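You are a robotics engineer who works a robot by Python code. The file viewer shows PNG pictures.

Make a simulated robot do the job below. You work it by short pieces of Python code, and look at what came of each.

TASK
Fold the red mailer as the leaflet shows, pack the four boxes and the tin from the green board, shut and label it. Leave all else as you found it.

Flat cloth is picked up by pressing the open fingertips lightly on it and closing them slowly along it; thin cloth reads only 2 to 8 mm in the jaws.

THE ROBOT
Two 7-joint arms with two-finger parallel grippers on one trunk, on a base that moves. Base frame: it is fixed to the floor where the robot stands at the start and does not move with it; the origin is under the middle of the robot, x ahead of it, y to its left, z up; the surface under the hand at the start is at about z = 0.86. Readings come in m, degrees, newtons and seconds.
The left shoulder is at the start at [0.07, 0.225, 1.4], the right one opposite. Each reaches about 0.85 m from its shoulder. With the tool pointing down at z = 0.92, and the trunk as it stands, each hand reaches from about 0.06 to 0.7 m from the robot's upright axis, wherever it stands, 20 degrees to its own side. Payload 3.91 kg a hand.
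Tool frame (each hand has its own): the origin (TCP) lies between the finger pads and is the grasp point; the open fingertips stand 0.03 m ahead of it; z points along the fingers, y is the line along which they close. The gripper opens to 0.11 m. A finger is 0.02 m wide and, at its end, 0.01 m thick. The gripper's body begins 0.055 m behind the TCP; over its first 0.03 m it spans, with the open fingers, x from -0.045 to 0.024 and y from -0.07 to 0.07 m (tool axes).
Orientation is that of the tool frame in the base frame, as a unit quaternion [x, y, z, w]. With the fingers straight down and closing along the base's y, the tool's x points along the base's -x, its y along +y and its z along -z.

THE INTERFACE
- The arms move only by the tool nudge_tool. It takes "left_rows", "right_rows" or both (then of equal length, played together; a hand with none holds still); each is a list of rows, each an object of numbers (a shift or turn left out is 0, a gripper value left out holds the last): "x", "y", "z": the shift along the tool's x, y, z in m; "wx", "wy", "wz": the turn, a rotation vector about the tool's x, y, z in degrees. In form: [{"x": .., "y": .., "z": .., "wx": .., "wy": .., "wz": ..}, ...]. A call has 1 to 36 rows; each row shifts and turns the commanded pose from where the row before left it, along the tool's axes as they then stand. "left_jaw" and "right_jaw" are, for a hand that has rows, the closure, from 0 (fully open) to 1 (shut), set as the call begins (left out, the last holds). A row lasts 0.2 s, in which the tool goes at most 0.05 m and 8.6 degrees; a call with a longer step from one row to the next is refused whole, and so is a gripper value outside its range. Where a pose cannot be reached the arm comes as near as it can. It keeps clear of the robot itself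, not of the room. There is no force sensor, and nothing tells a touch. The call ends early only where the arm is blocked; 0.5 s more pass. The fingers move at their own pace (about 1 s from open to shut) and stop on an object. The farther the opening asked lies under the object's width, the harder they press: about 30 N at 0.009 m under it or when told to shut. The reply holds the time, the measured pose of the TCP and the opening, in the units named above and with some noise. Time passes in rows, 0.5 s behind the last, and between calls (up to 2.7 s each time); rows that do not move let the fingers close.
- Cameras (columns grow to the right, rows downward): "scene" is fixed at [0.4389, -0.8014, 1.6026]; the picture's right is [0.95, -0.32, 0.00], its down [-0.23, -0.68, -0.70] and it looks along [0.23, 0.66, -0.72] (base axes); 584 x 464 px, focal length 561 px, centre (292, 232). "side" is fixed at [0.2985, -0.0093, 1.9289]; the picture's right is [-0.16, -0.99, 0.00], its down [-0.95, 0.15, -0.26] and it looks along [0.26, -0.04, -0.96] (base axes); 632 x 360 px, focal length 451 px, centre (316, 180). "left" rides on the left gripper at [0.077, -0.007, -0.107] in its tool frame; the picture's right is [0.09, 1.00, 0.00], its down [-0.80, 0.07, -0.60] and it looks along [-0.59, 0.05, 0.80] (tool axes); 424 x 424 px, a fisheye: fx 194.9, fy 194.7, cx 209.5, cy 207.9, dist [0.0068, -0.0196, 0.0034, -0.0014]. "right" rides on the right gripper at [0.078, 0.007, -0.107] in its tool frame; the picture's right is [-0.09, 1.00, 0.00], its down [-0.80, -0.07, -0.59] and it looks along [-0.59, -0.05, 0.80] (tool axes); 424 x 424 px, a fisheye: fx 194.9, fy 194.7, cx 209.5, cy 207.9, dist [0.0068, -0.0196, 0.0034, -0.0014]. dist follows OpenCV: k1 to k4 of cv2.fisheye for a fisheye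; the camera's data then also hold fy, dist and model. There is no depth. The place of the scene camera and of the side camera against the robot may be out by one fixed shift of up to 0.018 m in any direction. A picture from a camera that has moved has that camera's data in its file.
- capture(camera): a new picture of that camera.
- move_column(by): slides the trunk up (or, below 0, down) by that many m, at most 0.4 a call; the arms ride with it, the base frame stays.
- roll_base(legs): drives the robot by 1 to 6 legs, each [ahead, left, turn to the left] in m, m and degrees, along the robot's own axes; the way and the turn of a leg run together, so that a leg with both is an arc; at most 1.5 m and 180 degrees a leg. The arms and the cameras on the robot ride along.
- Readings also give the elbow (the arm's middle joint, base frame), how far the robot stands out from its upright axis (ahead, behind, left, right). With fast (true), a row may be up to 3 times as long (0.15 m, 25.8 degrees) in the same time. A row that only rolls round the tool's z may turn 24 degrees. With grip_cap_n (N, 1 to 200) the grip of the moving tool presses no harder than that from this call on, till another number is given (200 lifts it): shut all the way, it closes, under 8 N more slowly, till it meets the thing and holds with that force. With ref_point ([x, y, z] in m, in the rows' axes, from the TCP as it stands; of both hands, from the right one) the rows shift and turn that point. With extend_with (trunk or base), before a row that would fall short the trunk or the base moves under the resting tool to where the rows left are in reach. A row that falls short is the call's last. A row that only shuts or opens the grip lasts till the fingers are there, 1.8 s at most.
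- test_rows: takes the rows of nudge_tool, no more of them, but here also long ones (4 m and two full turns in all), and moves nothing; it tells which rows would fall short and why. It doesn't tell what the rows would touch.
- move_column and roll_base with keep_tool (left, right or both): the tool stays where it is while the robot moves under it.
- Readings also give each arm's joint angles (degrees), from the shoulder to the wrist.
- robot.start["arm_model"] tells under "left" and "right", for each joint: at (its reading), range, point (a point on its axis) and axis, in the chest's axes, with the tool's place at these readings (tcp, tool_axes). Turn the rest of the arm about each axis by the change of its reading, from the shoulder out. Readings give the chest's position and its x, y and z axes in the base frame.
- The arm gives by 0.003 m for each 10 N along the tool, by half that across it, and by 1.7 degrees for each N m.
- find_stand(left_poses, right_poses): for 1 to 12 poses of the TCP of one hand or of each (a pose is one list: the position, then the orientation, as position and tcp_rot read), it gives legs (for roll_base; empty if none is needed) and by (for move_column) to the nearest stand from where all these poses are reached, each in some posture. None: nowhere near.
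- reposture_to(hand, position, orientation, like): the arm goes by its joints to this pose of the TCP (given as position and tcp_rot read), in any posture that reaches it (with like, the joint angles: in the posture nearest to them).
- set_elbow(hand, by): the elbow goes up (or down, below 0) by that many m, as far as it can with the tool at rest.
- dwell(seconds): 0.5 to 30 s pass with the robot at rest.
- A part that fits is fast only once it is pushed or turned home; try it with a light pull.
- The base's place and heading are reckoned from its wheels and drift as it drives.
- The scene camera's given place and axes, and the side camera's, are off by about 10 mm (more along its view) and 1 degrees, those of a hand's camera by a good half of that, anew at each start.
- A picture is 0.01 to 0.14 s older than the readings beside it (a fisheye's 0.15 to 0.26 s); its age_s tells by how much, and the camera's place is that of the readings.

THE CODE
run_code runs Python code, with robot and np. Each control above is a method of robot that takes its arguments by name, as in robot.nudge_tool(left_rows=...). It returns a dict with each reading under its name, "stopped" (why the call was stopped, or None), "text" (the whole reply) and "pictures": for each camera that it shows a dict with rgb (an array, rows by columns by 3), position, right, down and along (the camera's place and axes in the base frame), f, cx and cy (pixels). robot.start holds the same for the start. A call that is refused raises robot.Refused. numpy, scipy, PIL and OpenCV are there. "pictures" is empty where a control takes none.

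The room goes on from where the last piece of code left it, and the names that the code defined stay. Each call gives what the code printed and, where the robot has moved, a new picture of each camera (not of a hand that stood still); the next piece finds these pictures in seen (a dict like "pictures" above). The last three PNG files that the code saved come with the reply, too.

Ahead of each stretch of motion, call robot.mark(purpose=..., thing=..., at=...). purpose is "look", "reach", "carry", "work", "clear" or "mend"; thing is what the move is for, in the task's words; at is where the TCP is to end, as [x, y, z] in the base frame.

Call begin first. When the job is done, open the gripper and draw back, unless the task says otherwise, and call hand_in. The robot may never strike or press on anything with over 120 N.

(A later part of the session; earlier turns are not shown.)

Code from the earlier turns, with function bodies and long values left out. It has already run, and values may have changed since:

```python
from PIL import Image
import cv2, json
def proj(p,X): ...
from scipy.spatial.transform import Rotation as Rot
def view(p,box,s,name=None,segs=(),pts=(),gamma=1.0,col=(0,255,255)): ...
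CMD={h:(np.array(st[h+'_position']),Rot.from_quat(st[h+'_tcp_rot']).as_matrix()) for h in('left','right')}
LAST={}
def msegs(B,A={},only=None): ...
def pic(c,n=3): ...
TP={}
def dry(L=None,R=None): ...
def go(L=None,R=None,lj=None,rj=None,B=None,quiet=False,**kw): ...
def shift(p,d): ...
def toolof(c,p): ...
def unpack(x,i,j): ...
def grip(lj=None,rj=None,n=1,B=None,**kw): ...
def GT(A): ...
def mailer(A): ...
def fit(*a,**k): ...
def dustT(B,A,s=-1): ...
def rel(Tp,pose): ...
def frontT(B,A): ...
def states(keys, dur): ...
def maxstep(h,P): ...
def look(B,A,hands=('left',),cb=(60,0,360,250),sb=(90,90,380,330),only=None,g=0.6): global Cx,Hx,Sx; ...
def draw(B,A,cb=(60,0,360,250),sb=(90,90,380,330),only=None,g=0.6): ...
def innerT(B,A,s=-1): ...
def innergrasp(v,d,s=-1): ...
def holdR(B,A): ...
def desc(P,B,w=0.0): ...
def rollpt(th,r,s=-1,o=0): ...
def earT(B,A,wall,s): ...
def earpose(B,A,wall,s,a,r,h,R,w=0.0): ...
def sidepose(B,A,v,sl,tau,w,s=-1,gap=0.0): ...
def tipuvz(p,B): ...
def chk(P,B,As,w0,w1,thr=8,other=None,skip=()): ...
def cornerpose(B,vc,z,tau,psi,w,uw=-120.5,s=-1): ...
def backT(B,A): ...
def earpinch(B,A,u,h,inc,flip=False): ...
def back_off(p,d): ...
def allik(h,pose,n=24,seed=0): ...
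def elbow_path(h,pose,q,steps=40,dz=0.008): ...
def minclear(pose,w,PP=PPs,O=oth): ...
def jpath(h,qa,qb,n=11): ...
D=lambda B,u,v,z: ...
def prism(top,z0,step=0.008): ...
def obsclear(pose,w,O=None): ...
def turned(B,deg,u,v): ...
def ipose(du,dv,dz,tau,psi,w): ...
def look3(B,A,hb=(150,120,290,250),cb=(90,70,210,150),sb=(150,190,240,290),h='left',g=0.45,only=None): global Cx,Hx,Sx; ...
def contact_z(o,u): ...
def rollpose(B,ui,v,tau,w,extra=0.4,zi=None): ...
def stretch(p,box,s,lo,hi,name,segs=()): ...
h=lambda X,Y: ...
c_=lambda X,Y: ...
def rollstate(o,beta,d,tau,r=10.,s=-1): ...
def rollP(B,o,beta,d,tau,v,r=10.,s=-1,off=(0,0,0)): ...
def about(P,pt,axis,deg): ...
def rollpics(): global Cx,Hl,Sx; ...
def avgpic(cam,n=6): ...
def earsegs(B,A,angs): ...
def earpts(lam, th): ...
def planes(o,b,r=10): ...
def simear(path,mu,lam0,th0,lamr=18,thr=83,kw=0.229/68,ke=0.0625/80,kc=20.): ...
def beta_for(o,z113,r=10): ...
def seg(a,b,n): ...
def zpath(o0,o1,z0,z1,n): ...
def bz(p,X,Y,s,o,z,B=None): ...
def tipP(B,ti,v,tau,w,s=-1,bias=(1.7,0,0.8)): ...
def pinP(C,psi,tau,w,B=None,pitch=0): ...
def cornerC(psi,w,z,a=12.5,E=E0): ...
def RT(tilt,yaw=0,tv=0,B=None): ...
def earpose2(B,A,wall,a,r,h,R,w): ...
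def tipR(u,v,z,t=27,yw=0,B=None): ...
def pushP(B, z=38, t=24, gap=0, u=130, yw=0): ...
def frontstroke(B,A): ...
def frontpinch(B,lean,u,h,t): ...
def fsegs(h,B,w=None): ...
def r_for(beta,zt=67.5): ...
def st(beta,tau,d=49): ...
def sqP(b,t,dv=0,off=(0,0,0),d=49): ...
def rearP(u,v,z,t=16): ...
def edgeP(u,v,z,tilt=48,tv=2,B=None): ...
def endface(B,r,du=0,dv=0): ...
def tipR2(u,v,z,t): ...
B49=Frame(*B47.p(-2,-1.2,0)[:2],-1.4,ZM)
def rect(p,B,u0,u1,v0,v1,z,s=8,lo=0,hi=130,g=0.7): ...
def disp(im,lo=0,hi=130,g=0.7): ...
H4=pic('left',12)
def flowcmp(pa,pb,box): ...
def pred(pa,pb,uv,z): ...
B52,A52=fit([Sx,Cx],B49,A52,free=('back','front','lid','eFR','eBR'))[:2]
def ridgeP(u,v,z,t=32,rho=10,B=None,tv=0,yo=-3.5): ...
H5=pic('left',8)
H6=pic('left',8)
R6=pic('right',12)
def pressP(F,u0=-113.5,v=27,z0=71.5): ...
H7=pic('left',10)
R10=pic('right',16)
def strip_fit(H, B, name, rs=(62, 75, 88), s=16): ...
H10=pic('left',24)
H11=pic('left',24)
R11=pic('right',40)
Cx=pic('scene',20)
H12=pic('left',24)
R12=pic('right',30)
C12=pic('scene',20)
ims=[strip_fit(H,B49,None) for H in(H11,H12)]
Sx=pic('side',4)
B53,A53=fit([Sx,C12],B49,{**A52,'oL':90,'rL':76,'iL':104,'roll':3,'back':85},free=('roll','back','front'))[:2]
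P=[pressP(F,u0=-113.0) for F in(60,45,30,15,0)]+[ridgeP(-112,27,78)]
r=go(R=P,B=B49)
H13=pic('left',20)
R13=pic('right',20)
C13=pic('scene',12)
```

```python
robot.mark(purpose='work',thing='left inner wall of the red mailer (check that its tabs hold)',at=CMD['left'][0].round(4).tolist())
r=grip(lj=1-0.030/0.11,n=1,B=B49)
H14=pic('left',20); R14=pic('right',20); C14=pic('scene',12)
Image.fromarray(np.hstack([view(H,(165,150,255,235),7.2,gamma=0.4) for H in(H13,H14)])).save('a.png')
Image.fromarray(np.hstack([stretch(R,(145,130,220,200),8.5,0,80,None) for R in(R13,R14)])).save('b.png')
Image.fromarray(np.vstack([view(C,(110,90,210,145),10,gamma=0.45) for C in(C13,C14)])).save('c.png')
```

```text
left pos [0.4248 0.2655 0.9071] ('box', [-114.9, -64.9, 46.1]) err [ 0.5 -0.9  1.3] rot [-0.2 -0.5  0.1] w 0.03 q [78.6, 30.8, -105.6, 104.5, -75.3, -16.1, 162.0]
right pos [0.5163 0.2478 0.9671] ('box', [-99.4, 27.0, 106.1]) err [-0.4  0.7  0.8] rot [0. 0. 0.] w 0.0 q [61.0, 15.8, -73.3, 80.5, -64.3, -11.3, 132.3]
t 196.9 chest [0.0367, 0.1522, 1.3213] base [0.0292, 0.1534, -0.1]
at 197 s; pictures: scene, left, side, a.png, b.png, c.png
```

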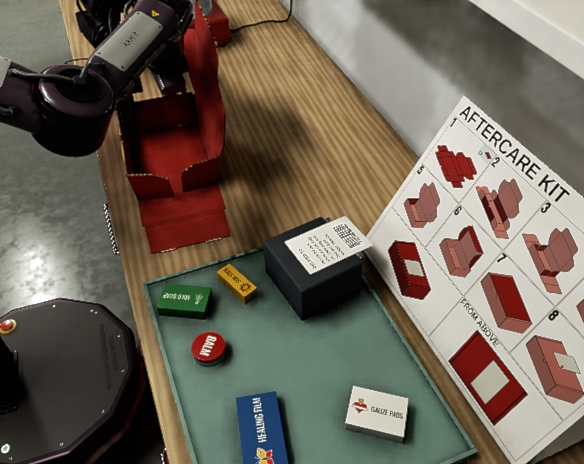

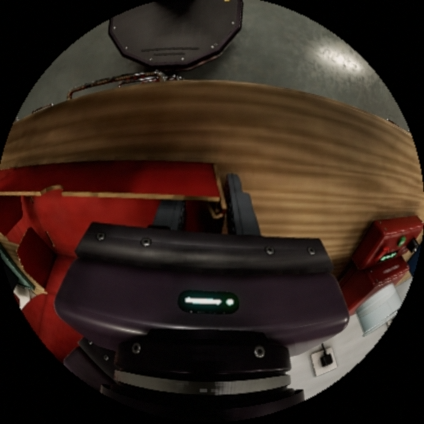

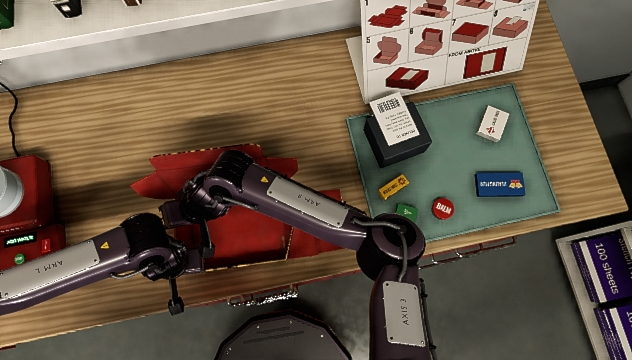

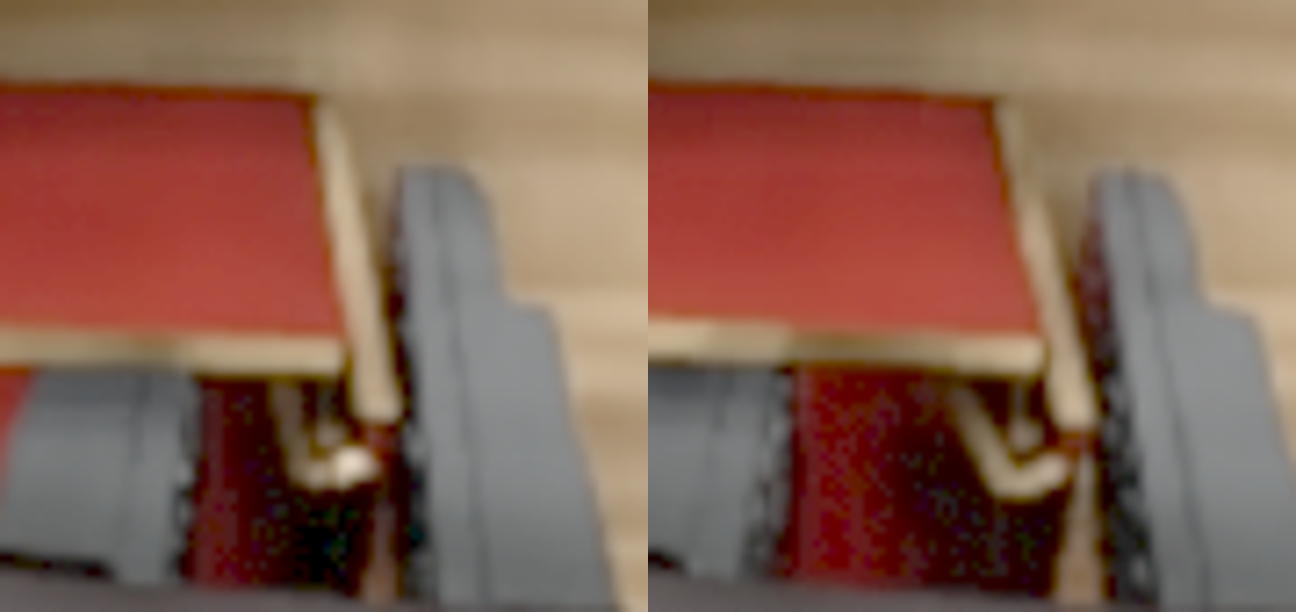

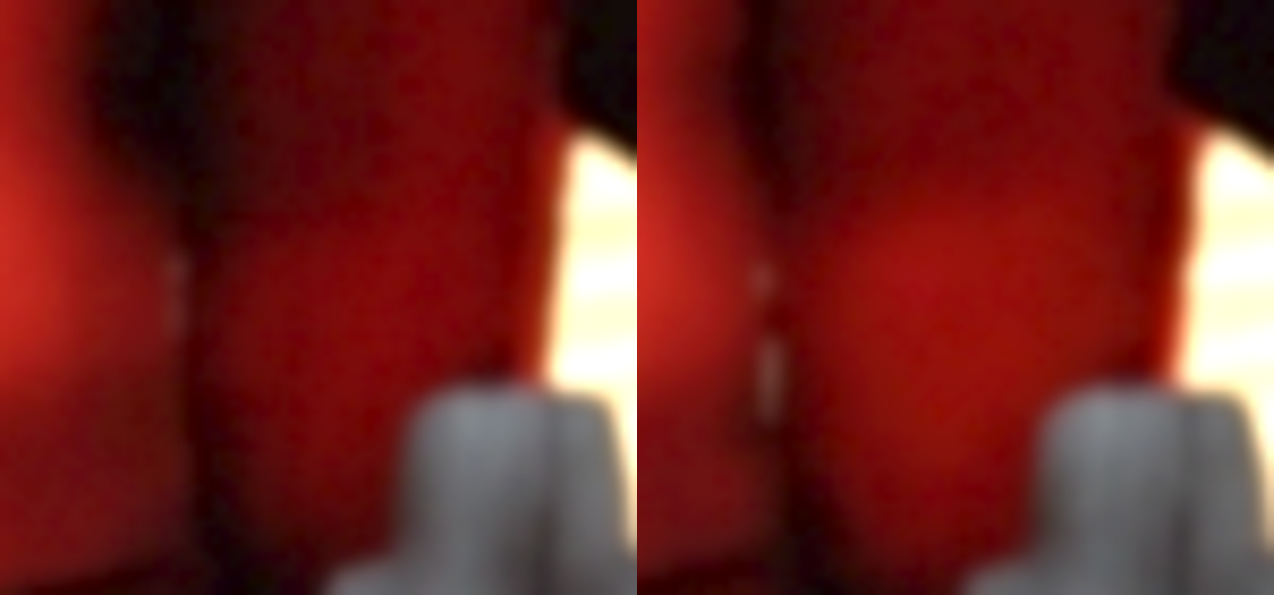

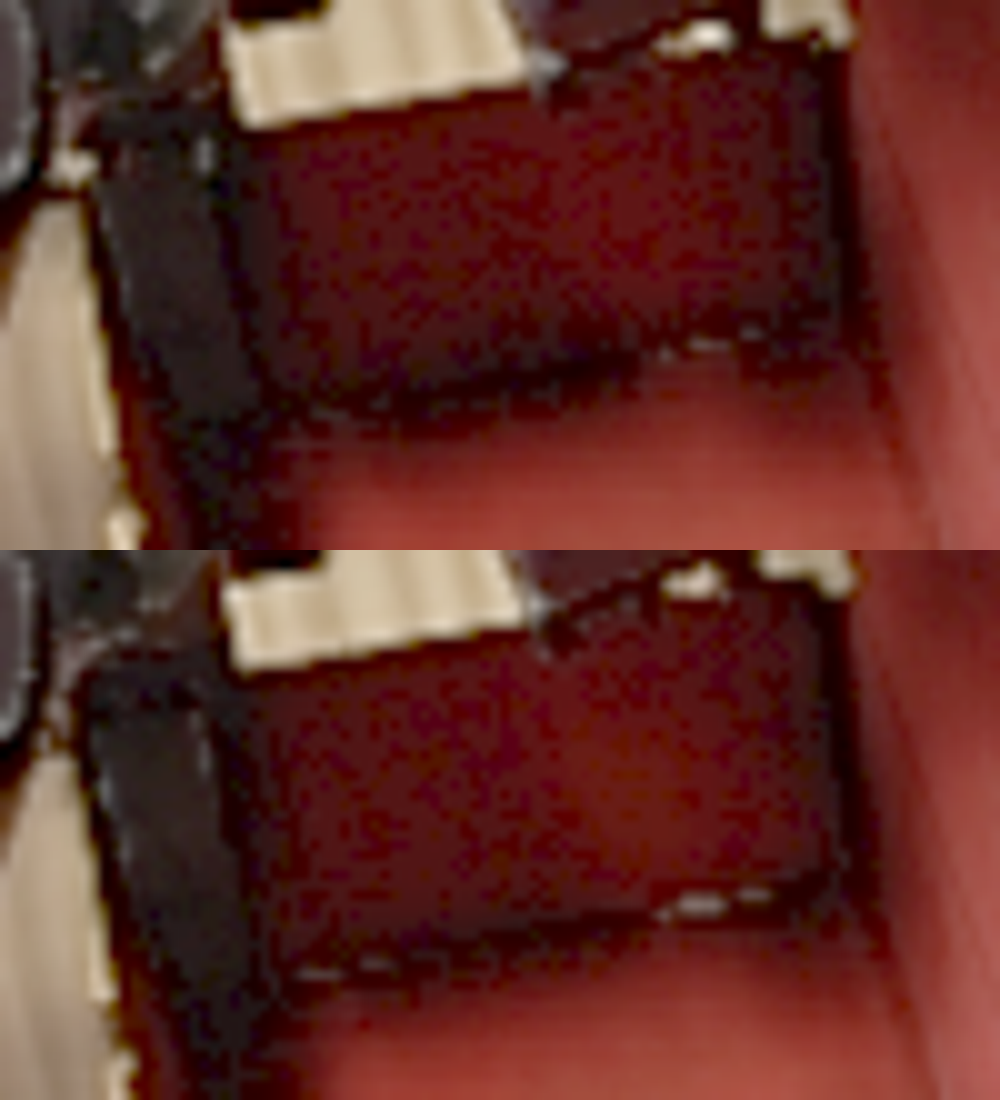

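```python
ims=[]
for nm,p in (('R10',R10),('R11',R11),('R12',R12),('R13',R13),('R14',R14)):
    im=rect(p,B49,-122,-96,10,85,1.5); d=disp(im,0,60,0.7).copy(); ims.append(d)
    for (va,vb) in((34,44),(44,54),(61,68)):
        prof=im[int((85-vb)*8):int((85-va)*8)].mean(0)[::8]
        print(nm,(va,vb),'R',np.round(prof[4:24,0]).astype(int).tolist(),' G10',np.round(prof[4:24,1]*10).astype(int).tolist())
    print()
Image.fromarray(np.hstack(ims)).save('a.png')
```

```text
R10 (34, 44) R [14, 12, 11, 9, 10, 11, 15, 18, 21, 23, 24, 25, 26, 26, 26, 27, 28, 29, 30, 31]  G10 [9, 6, 2, 4, 7, 19, 38, 51, 46, 32, 25, 21, 19, 19, 19, 18, 19, 20, 20, 22]
R10 (44, 54) R [14, 12, 11, 10, 10, 12, 17, 22, 24, 24, 24, 24, 24, 23, 23, 22, 22, 22, 23, 23]  G10 [8, 4, 1, 1, 6, 25, 57, 78, 74, 48, 28, 19, 19, 19, 13, 15, 17, 17, 19, 20]
R10 (61, 68) R [9, 8, 8, 8, 8, 10, 13, 16, 19, 20, 21, 22, 22, 22, 23, 23, 23, 23, 23, 24]  G10 [7, 6, 8, 4, 0, 2, 10, 19, 21, 20, 20, 20, 18, 19, 20, 20, 20, 20, 20, 19]

R11 (34, 44) R [10, 9, 8, 7, 7, 7, 8, 9, 10, 12, 15, 17, 19, 20, 22, 23, 24, 25, 27, 28]  G10 [4, 5, 6, 7, 8, 12, 18, 22, 18, 18, 18, 19, 19, 19, 19, 20, 19, 18, 20, 19]
R11 (44, 54) R [11, 10, 9, 7, 7, 8, 10, 12, 13, 15, 16, 17, 18, 18, 19, 19, 20, 21, 22, 22]  G10 [6, 5, 5, 6, 10, 18, 32, 39, 33, 23, 19, 20, 18, 18, 16, 12, 13, 14, 17, 19]
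R11 (61, 68) R [7, 6, 6, 6, 7, 8, 11, 13, 15, 16, 17, 18, 18, 18, 18, 19, 19, 20, 20, 21]  G10 [3, 4, 2, 0, 1, 9, 12, 17, 21, 20, 20, 17, 16, 17, 20, 20, 18, 19, 20, 20]

R12 (34, 44) R [11, 10, 9, 8, 8, 9, 11, 12, 12, 13, 15, 17, 19, 20, 21, 22, 23, 24, 24, 25]  G10 [7, 7, 7, 8, 11, 18, 26, 26, 17, 13, 15, 17, 20, 20, 20, 20, 20, 19, 18, 18]
R12 (44, 54) R [11, 9, 8, 7, 7, 7, 8, 9, 11, 12, 13, 15, 16, 17, 17, 18, 18, 18, 18, 18]  G10 [7, 6, 5, 4, 2, 3, 9, 9, 12, 13, 12, 13, 16, 18, 18, 19, 19, 19, 18, 16]
R12 (61, 68) R [7, 5, 5, 4, 5, 6, 8, 10, 11, 12, 13, 15, 16, 18, 19, 20, 21, 22, 23, 23]  G10 [7, 10, 8, 4, 5, 7, 12, 15, 14, 15, 16, 17, 18, 18, 18, 19, 19, 18, 20, 18]

R13 (34, 44) R [19, 18, 16, 15, 13, 12, 12, 12, 16, 20, 23, 24, 25, 26, 27, 28, 29, 30, 31, 32]  G10 [7, 5, 7, 7, 6, 6, 4, 7, 24, 43, 47, 35, 22, 18, 19, 20, 20, 21, 25, 27]
R13 (44, 54) R [21, 20, 18, 17, 15, 14, 13, 12, 13, 15, 17, 20, 21, 22, 22, 23, 23, 24, 24, 25]  G10 [10, 10, 9, 6, 6, 7, 3, 1, 6, 15, 18, 22, 20, 19, 19, 17, 17, 18, 19, 22]
R13 (61, 68) R [13, 11, 10, 9, 8, 7, 7, 8, 10, 13, 16, 17, 18, 18, 18, 19, 19, 20, 20, 21]  G10 [4, 6, 4, 3, 7, 2, -1, 1, 8, 17, 21, 20, 20, 20, 16, 19, 18, 12, 17, 15]

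R14 (34, 44) R [37, 36, 35, 33, 32, 31, 30, 28, 27, 26, 24, 23, 22, 21, 21, 22, 25, 27, 29, 31]  G10 [19, 19, 18, 18, 18, 15, 10, 10, 9, 7, 6, 5, 7, 6, 9, 21, 36, 42, 32, 28]
R14 (44, 54) R [35, 34, 33, 32, 31, 30, 28, 27, 25, 23, 21, 19, 18, 17, 18, 22, 24, 23, 22, 21]  G10 [19, 20, 18, 16, 15, 11, 12, 9, 8, 9, 7, 5, 6, 13, 36, 69, 89, 68, 33, 16]
R14 (61, 68) R [28, 28, 27, 26, 25, 24, 22, 20, 18, 16, 14, 12, 11, 10, 10, 11, 13, 14, 15, 17]  G10 [13, 9, 9, 10, 10, 8, 9, 9, 8, 10, 7, 6, 5, 2, 2, 9, 13, 14, 18, 19]

at 197 s; pictures: a.png
```

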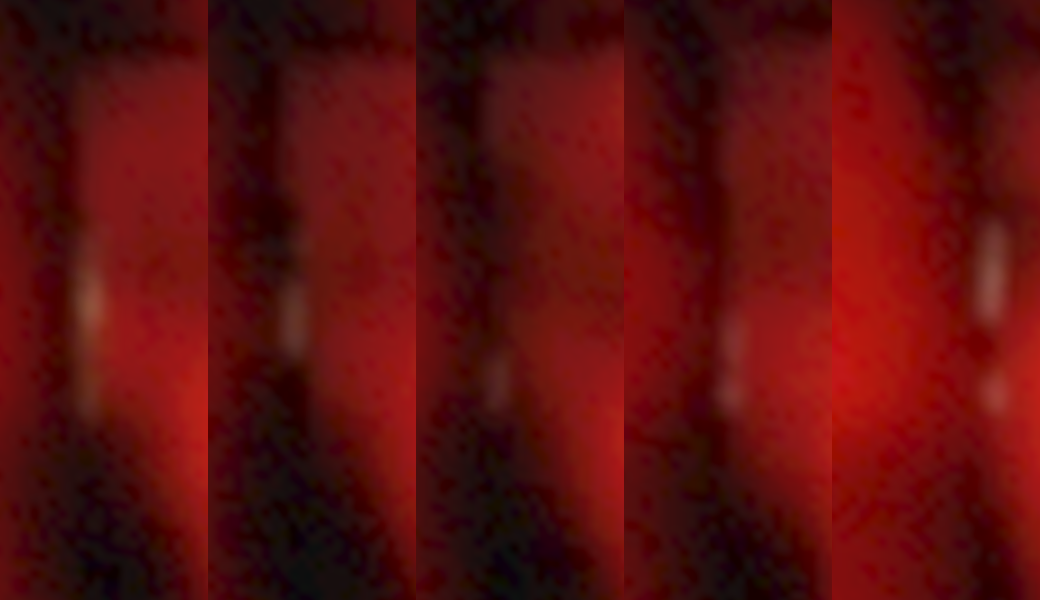

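```python
def endpolys(B,du,dv,o,r,i,roll=0):
    O=np.radians(90-o); Rr=np.radians(r+o-90); I=np.radians(r+i+o-90)
    d0=np.array([-np.sin(O),np.cos(O)]); d1=np.array([np.sin(Rr),np.cos(Rr)]); d2=np.array([np.sin(I),np.cos(I)])
    c0=np.array([-118.+du,0]); c1=c0+68.5*d0; c2=c1+6.5*d1; out=[]
    for a,b,d,v in((c0,c1,d0,-77),(c1,c2,d1,-73),(c2,c2+14*d2,d2,-73)):
        n=np.array([-d[1],d[0]]); out.append(np.array([B.p(q[0],v+dv,q[1]) for q in(a+1.5*n,b+1.5*n,b-1.5*n,a-1.5*n)]))
    return out
def ridge(H,p0,p1,half=3.5,n=9):
    g=cv2.GaussianBlur(H['rgb'][...,1].astype(np.float32),(0,0),0.4); p0=np.array(p0,float);p1=np.array(p1,float); d=(p1-p0)/np.linalg.norm(p1-p0); nn=np.array([-d[1],d[0]]); out=[]
    for t in np.linspace(0,1,n):
        s=np.linspace(-half,half,57); P=(p0+(p1-p0)*t)+s[:,None]*nn
        pr=cv2.remap(g,P[None,:,0].astype(np.float32),P[None,:,1].astype(np.float32),cv2.INTER_CUBIC)[0]; w=np.clip(pr-0.7*pr.max(),0,None); out.append((P*w[:,None]).sum(0)/w.sum())
    return np.array(out)
ims=[]
for H in (H4,H5,H6,H7,H10,H11,H12,H13,H14):
    c=proj(H,B49.p(-118,-73,69)); b=(int(c[0])-18,int(c[1])-16,int(c[0])+16,int(c[1])+14)
    if H is H4 or H is H14: b=(b[0]+6,b[1],b[2]+6,b[3])
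    ims.append(stretch(H,b,12.5,0,170,None)); print(b)
Image.fromarray(np.vstack([np.hstack(ims[i:i+3]) for i in(0,3,6)])).save('a.png')
```

```text
(200, 196, 234, 226)
(194, 194, 228, 224)
(196, 195, 230, 225)
(194, 196, 228, 226)
(198, 197, 232, 227)
(197, 196, 231, 226)
(197, 196, 231, 226)
(198, 196, 232, 226)
(202, 197, 236, 227)
at 197 s; pictures: a.png
```

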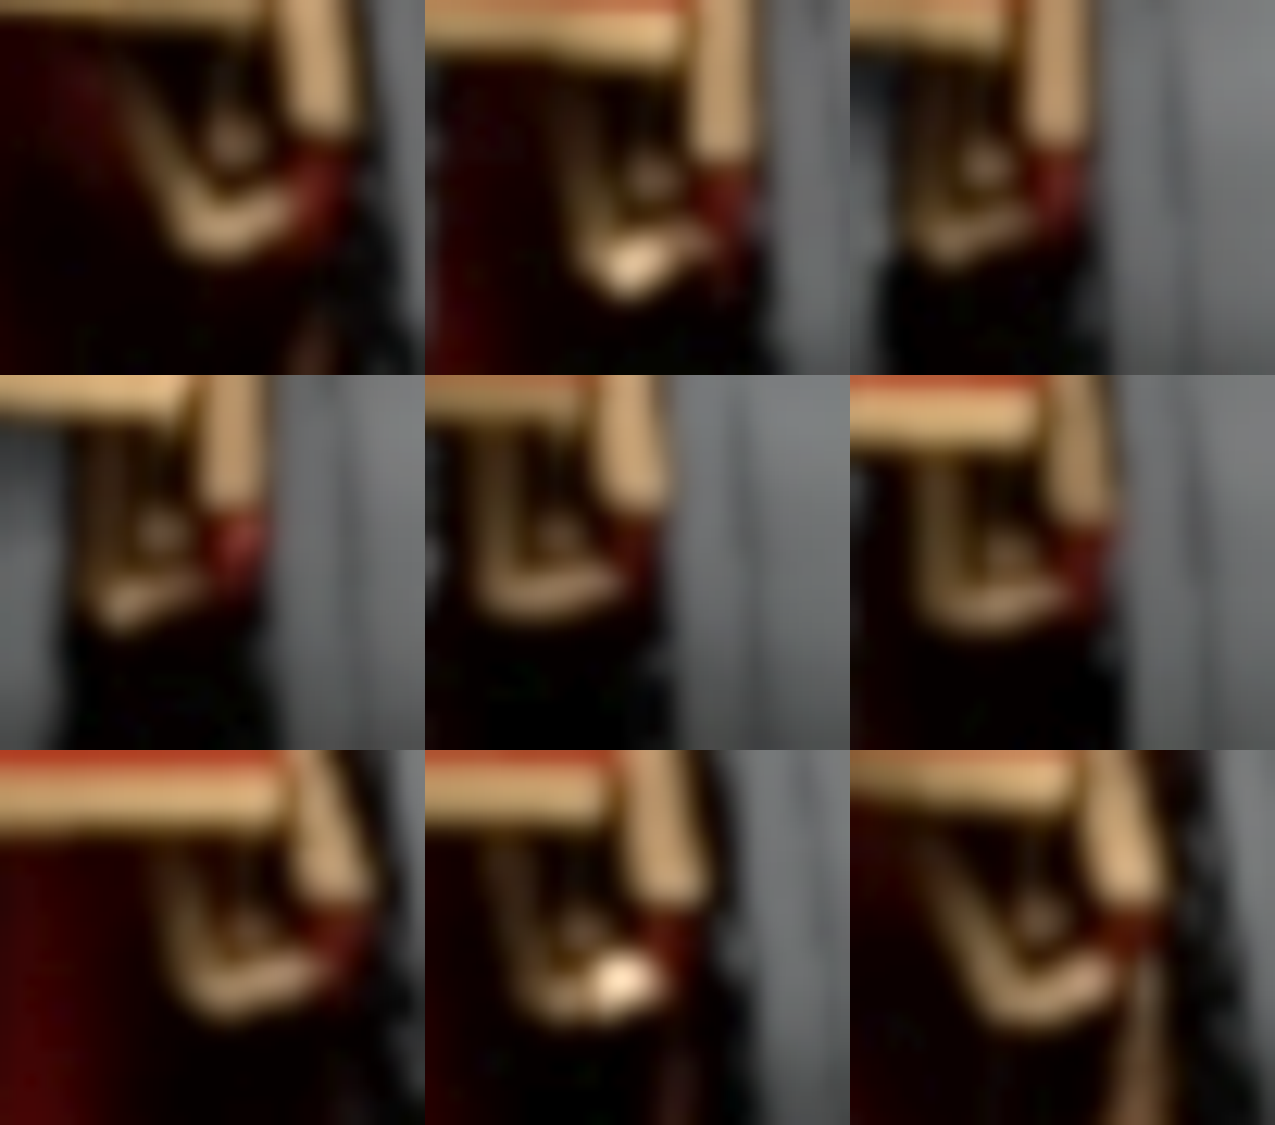

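```python
KEYS=set(LAST['r'].keys())
def extra(r):
    new=set(r.keys())-KEYS
    if new: print('NEW KEYS',{k:r[k] for k in new})
    ls=[l for l in r['text'].split('\n') if l.split(':')[0] not in KEYS]
    if ls: print('TEXT',ls)
def force(h='right',off=(0,0,0)):
    p,R=TP[h]; d=((p-CMD[h][0])*1000-np.array(off))@R; w=np.degrees(Rot.from_matrix(CMD[h][1].T@R).as_rotvec())
    return 'along %.0f N, across by twist %.0f N, across defl %.1f mm'%(-d[2]/0.3,np.hypot(w[0],w[1])/0.051,np.hypot(d[0],d[1]))
robot.mark(purpose='mend',thing='left inner wall of the red mailer (tabs not yet in their slots)',at=CMD['left'][0].round(4).tolist())
r=go(L=[CMD['left']],lj=1.0,B=B49,grip_cap_n=7.9); extra(r)
H15=pic('left',16); R15=pic('right',12)
def crop(H,dx=0):
    c=proj(H,B49.p(-118,-73,69)); b=(int(c[0])-18+dx,int(c[1])-16,int(c[0])+16+dx,int(c[1])+14); return stretch(H,b,12.5,0,170,None)
Image.fromarray(np.hstack([crop(H) for H in(H6,H11,H15)])).save('a.png')
Image.fromarray(np.hstack([stretch(R,(150,130,230,200),8,0,110,None) for R in(R6,R15)])).save('b.png')
```

```text
left pos [0.4236 0.2665 0.9069] ('box', [-115.9, -66.1, 45.9]) err [-0.5 -2.2  1.1] rot [-0.  -0.6  0. ] w 0.0128 q [78.5, 31.0, -105.5, 104.6, -75.1, -16.2, 161.9]
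right pos [0.5163 0.2478 0.9669] ('box', [-99.4, 27.1, 105.9]) err [-0.3  0.7  0.6] rot [0. 0. 0.] w 0.0 q [61.0, 15.8, -73.3, 80.4, -64.3, -11.3, 132.3]
t 199.0 chest [0.0367, 0.1524, 1.3213] base [0.0292, 0.1534, -0.1]
at 199 s; pictures: scene, left, side, a.png, b.png
```

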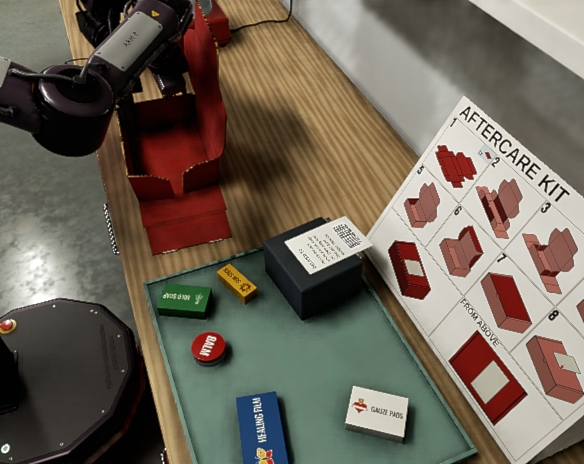

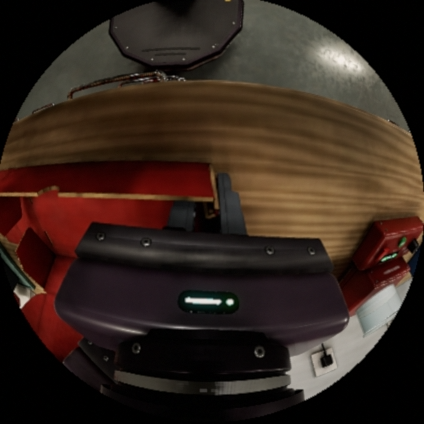

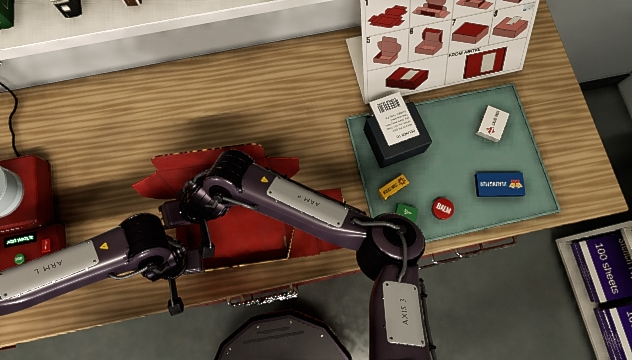

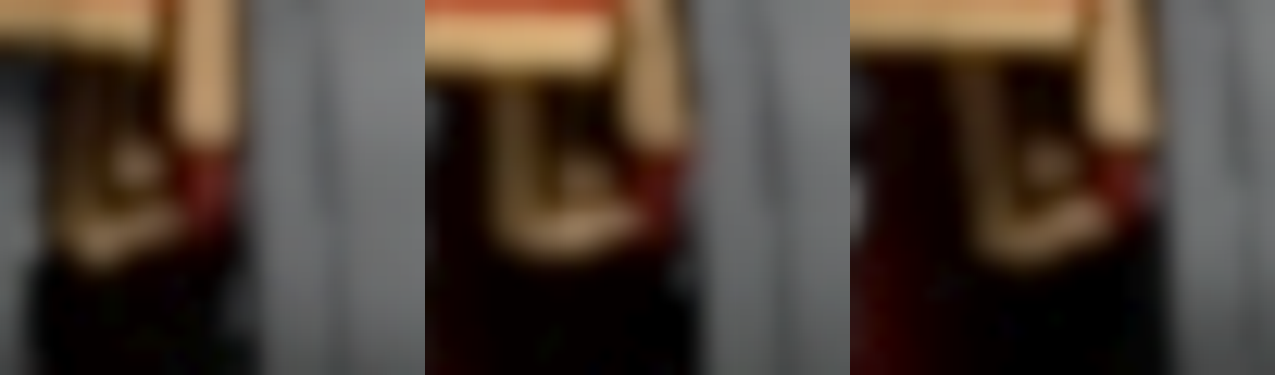

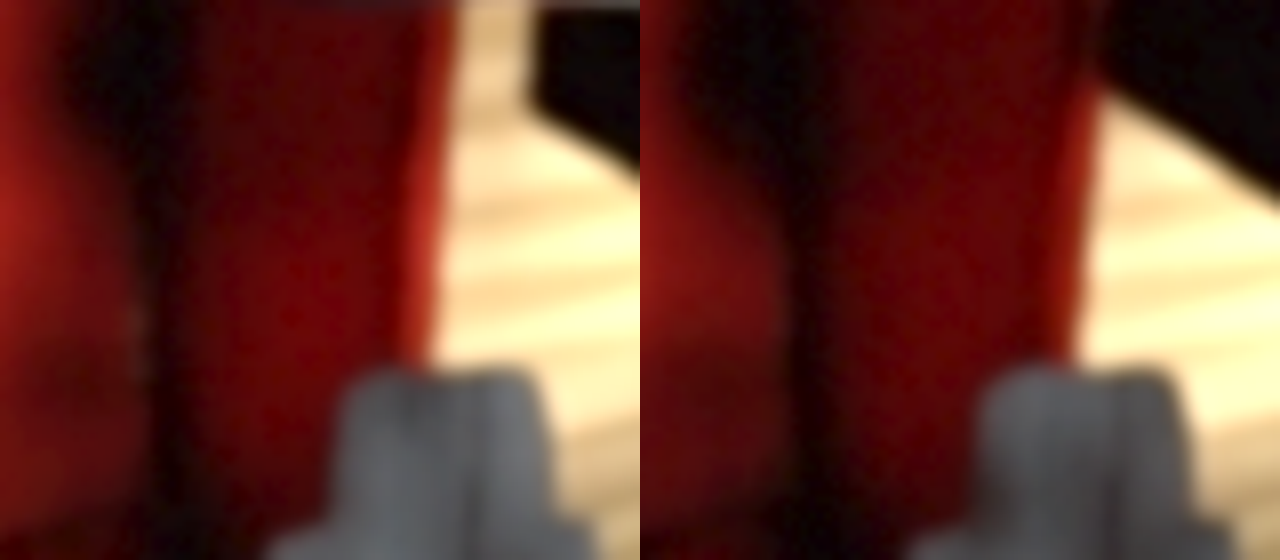

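```python
def pz(d,u0=-114.7,v=27,k=0.06): return ridgeP(u0+k*max(d,0),v,72.5-d)
P=[pz(d) for d in(-1,3,8,13,17,20,21)]
Lp=[shift(CMD['left'],[0,0,-z]) for z in(0.3,0.8,1.3,1.8,2.3,2.8,3)]
print(dry(L=Lp,R=P))
robot.mark(purpose='work',thing='left inner wall of the red mailer (press its tabs home)',at=P[-1][0].round(4).tolist())
r=go(L=Lp,R=P,B=B49); extra(r); print(force(off=(0,0,0.6)))
H16=pic('left',20); R16=pic('right',12)
Image.fromarray(np.hstack([crop(H) for H in(H15,H11,H16)])).save('a.png')
Image.fromarray(np.hstack([stretch(R,(150,130,230,200),8,0,110,None) for R in(R11,R16)])).save('b.png')
```

```text
every row is in reach
left pos [0.4246 0.2661 0.9049] ('box', [-115.4, -65.1, 43.9]) err [-0.  -1.1  2.1] rot [ 0.3 -0.5  0.1] w 0.0121 q [78.4, 31.0, -105.4, 103.7, -74.9, -16.0, 161.1]
right pos [0.5166 0.2508 0.9612] ('box', [-102.4, 27.3, 100.2]) err [-1.9  0.9 21.4] rot [0.3 1.8 0.1] w 0.0 q [60.9, 15.9, -74.7, 79.0, -61.3, -9.3, 130.6]
t 200.6 chest [0.0315, 0.1504, 1.3191] base [0.0292, 0.1535, -0.1]
NEW KEYS {"right joints allow a turn about the tool's z of": [10.0, -280.0]}
TEXT ["right joints allow a turn about the tool's z of: [10.0, -280.0]"]
along 54 N, across by twist 35 N, across defl 13.2 mm
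at 201 s; pictures: scene, right, side, a.png, b.png
```

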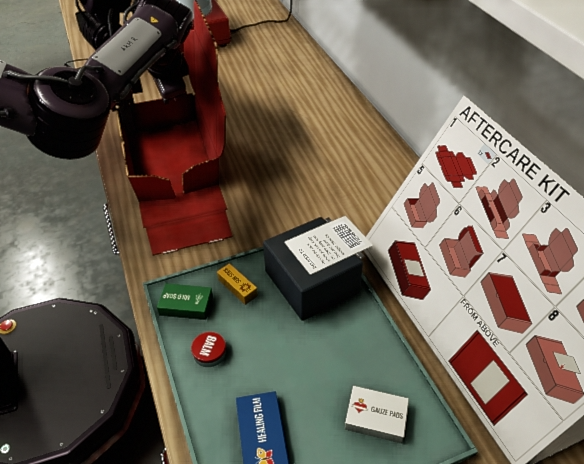

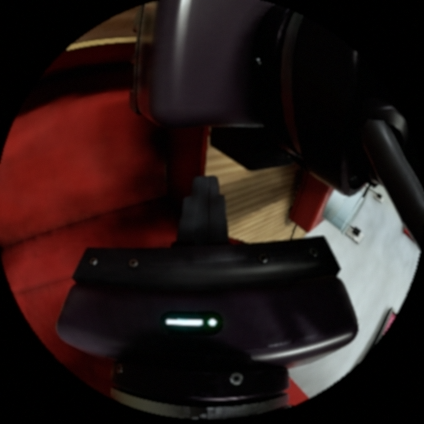

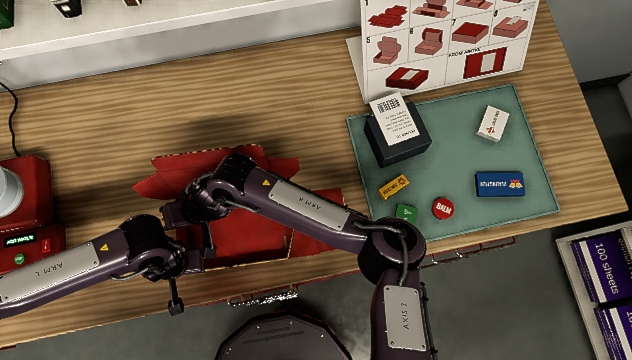

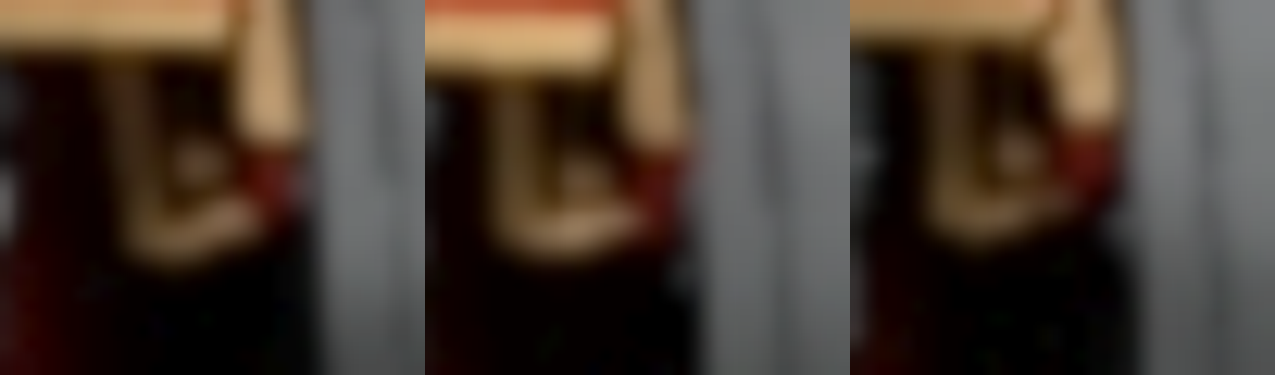

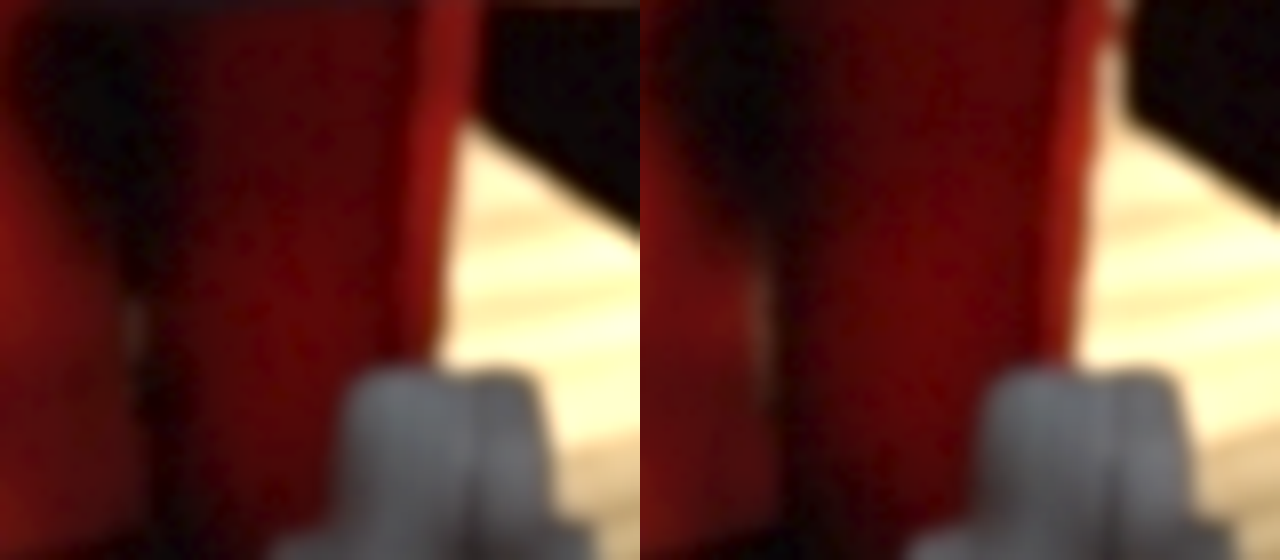

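```python
r=grip(lj=1.0,n=1,B=B49,grip_cap_n=200); extra(r); print(force(off=(0,0,0.6)))
H17=pic('left',20); R17=pic('right',12)
Image.fromarray(np.hstack([crop(H) for H in(H16,H17,H11)])).save('a.png')
Image.fromarray(np.hstack([stretch(R,(150,130,230,200),8,0,110,None) for R in(R16,R17)])).save('b.png')
print(flowcmp(R16,R17,(225,175,280,220)),flowcmp(R16,R17,(150,195,178,225)))
```

```text
left pos [0.4256 0.2663 0.9051] ('box', [-115.6, -64.2, 44.1]) err [-0.2 -0.2  2.3] rot [ 0.2 -2.2  0.3] w 0.0097 q [78.2, 32.3, -105.1, 104.3, -73.6, -15.8, 160.1]
right pos [0.5166 0.2506 0.9611] ('box', [-102.2, 27.3, 100.1]) err [-1.8  0.9 21.3] rot [0.2 1.7 0.1] w 0.0 q [60.9, 15.9, -74.7, 79.0, -61.3, -9.2, 130.7]
t 202.0 chest [0.0313, 0.1505, 1.3189] base [0.0292, 0.1534, -0.1]
along 54 N, across by twist 34 N, across defl 13.0 mm
(array([ 0.05, -0.27], dtype=float32), 0.996) (array([-0.26,  0.4 ], dtype=float32), 0.991)
at 202 s; pictures: scene, side, a.png, b.png
```

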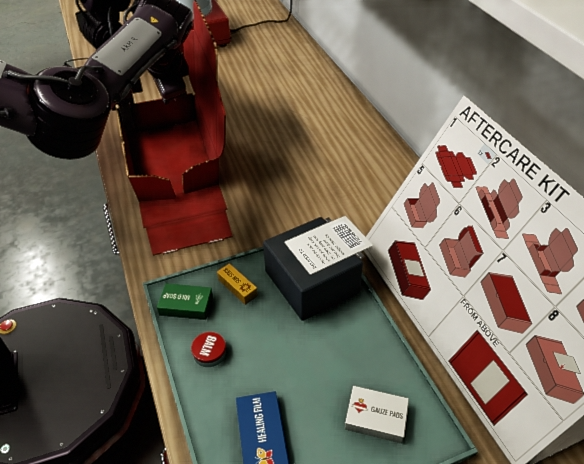

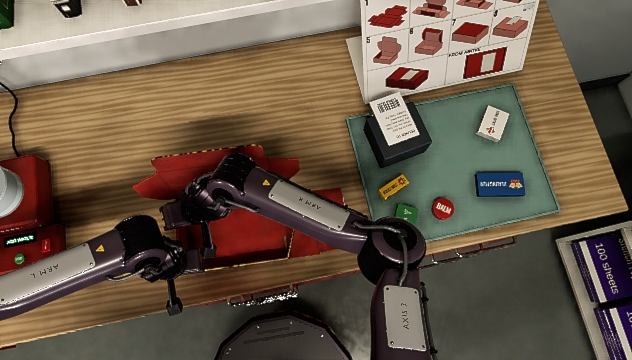

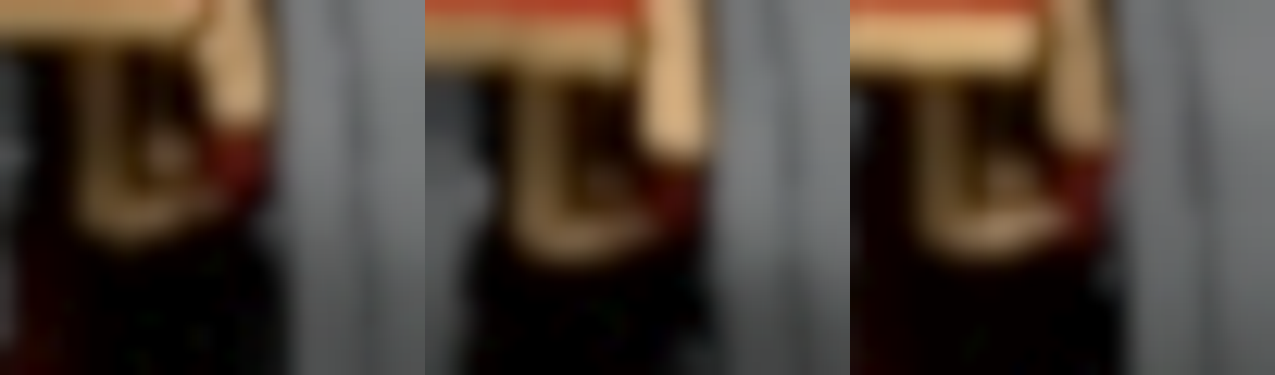

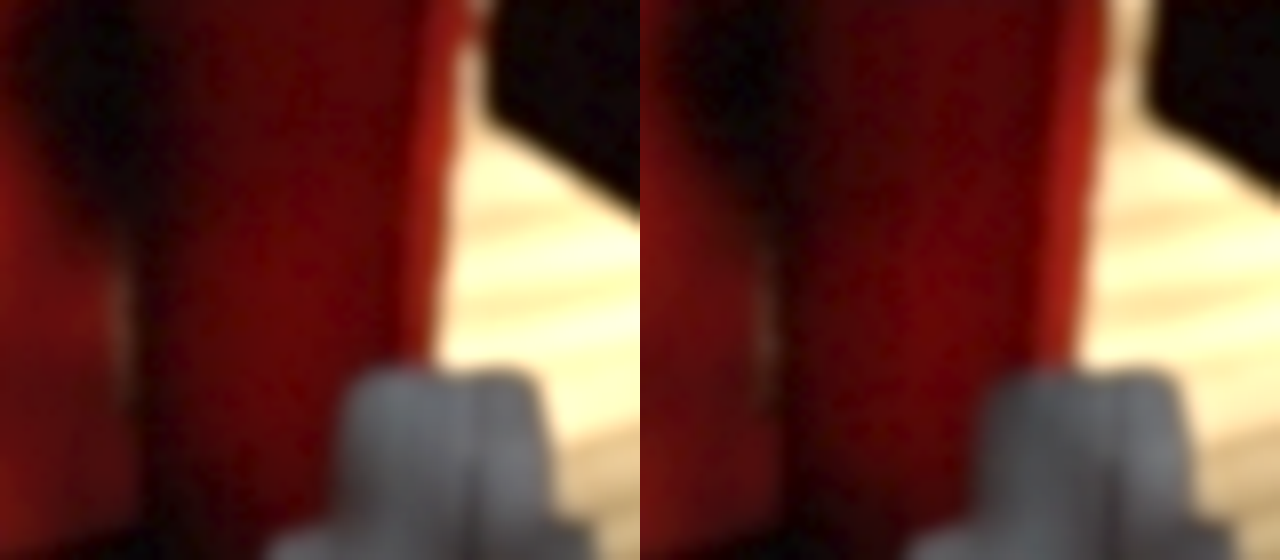

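```python
P=[pz(d) for d in(21,24,26.5,28)]
robot.mark(purpose='work',thing='left inner wall of the red mailer (press its tabs home)',at=P[-1][0].round(4).tolist())
r=go(L=[CMD['left']]*4,R=P,B=B49,grip_cap_n=10); extra(r); print(force(off=(0,0,0.6)))
H18=pic('left',20); R18=pic('right',12)
Image.fromarray(np.hstack([crop(H) for H in(H16,H17,H18)])).save('a.png')
Image.fromarray(np.hstack([stretch(R,(150,130,230,200),8,0,110,None) for R in(R17,R18)])).save('b.png')
print(flowcmp(R17,R18,(225,175,280,220)),flowcmp(R17,R18,(150,195,178,225)),flowcmp(R17,R18,(335,210,365,245)))
```

```text
left pos [0.4257 0.2666 0.905 ] ('box', [-116.0, -64.0, 44.0]) err [-0.6 -0.1  2.2] rot [ 0.4 -0.8 -0. ] w 0.0114 q [78.3, 31.1, -105.4, 103.6, -74.6, -16.0, 160.8]
right pos [0.5168 0.2507 0.9595] ('box', [-102.3, 27.4, 98.5]) err [-2.2  1.  26.7] rot [0.2 2.2 0.2] w 0.0 q [60.6, 16.0, -74.6, 78.8, -60.9, -8.9, 130.2]
t 202.9 chest [0.0302, 0.1508, 1.3196] base [0.0293, 0.1534, -0.1]
NEW KEYS {"right joints allow a turn about the tool's z of": [10.0, -280.0]}
TEXT ["right joints allow a turn about the tool's z of: [10.0, -280.0]"]
along 68 N, across by twist 42 N, across defl 16.5 mm
(array([-0.05, -0.2 ], dtype=float32), 0.997) (array([0.03, 0.3 ], dtype=float32), 0.989) (array([-1.  , -0.67], dtype=float32), 0.996)
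at 203 s; pictures: scene, side, a.png, b.png
```

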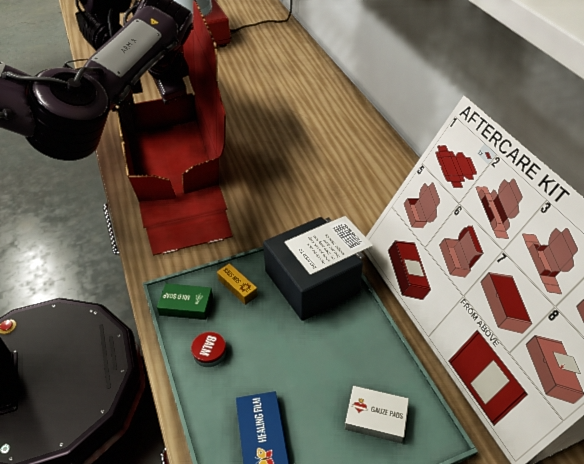

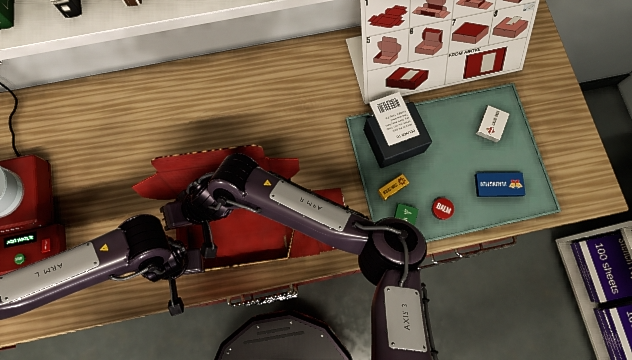

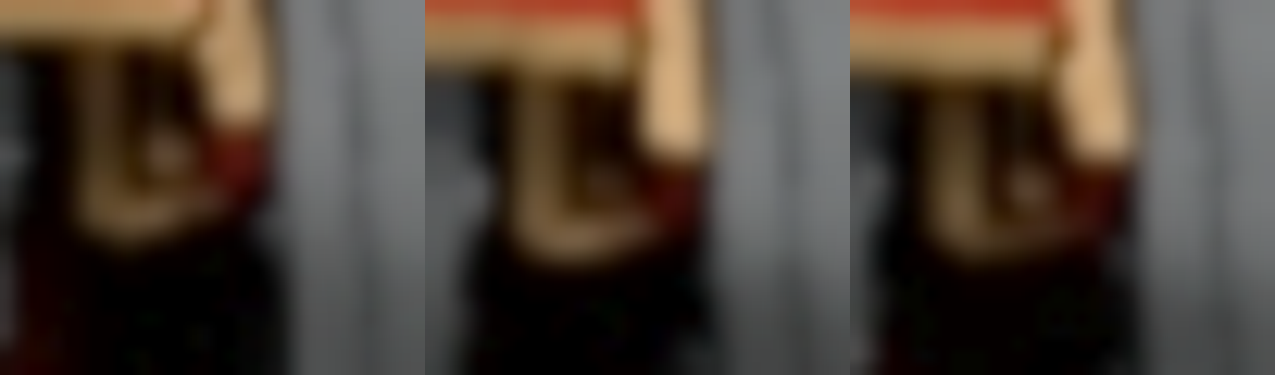

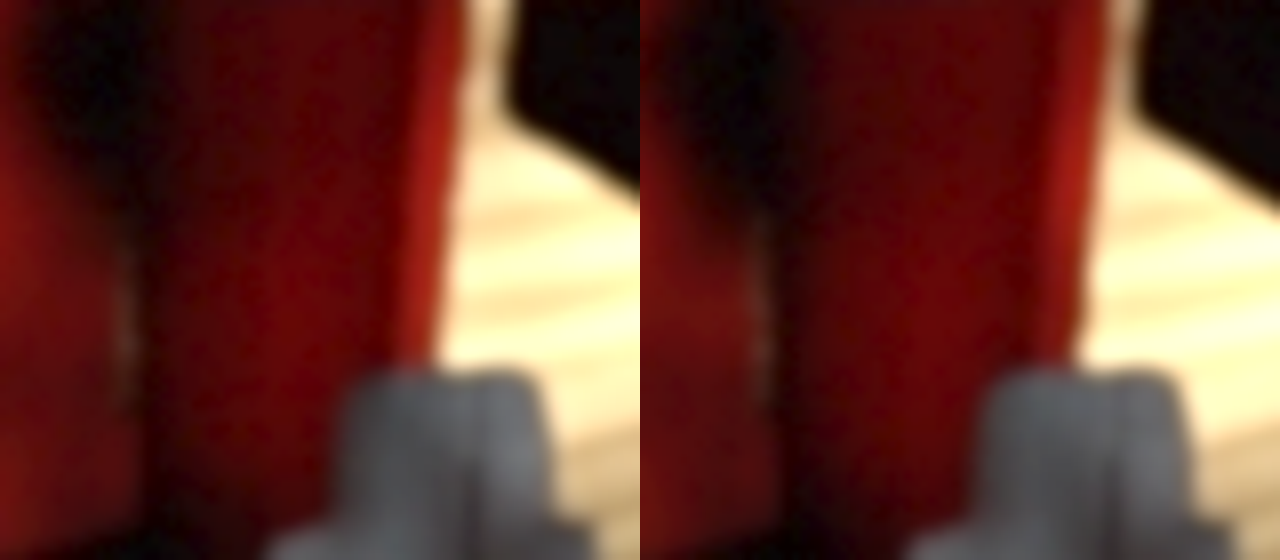

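```python
P=[pz(d) for d in(30,31.5,32)]
robot.mark(purpose='work',thing='left inner wall of the red mailer (press its tabs home)',at=P[-1][0].round(4).tolist())
r=go(R=P,B=B49); extra(r); print(force(off=(0,0,0.6)))
H19=pic('left',20); R19=pic('right',12)
Image.fromarray(np.hstack([crop(H) for H in(H17,H18,H19)])).save('a.png')
Image.fromarray(np.hstack([stretch(R,(150,130,230,200),8,0,110,None) for R in(R18,R19)])).save('b.png')
print(flowcmp(R18,R19,(225,175,280,220)),flowcmp(R18,R19,(150,195,178,225)),flowcmp(R18,R19,(335,210,365,245)))
```

```text
left pos [0.425  0.267  0.9045] ('box', [-116.4, -64.7, 43.5]) err [-1.  -0.8  1.7] rot [ 0.3 -0.7  0.2] w 0.0116 q [78.3, 31.0, -105.4, 103.4, -74.7, -16.0, 160.7]
right pos [0.5169 0.2518 0.9586] ('box', [-103.4, 27.5, 97.6]) err [-3.6  1.1 29.9] rot [0.1 2.5 0.3] w 0.0 q [60.5, 16.0, -74.5, 78.5, -60.6, -8.6, 129.8]
t 203.9 chest [0.0283, 0.1501, 1.3186] base [0.0292, 0.1534, -0.1]
NEW KEYS {"right joints allow a turn about the tool's z of": [10.0, -280.0]}
TEXT ["right joints allow a turn about the tool's z of: [10.0, -280.0]"]
along 74 N, across by twist 49 N, across defl 19.5 mm
(array([-0.18, -0.27], dtype=float32), 0.998) (array([-0.07,  0.39], dtype=float32), 0.981) (array([-0.42, -0.42], dtype=float32), 0.997)
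at 204 s; pictures: scene, side, a.png, b.png
```

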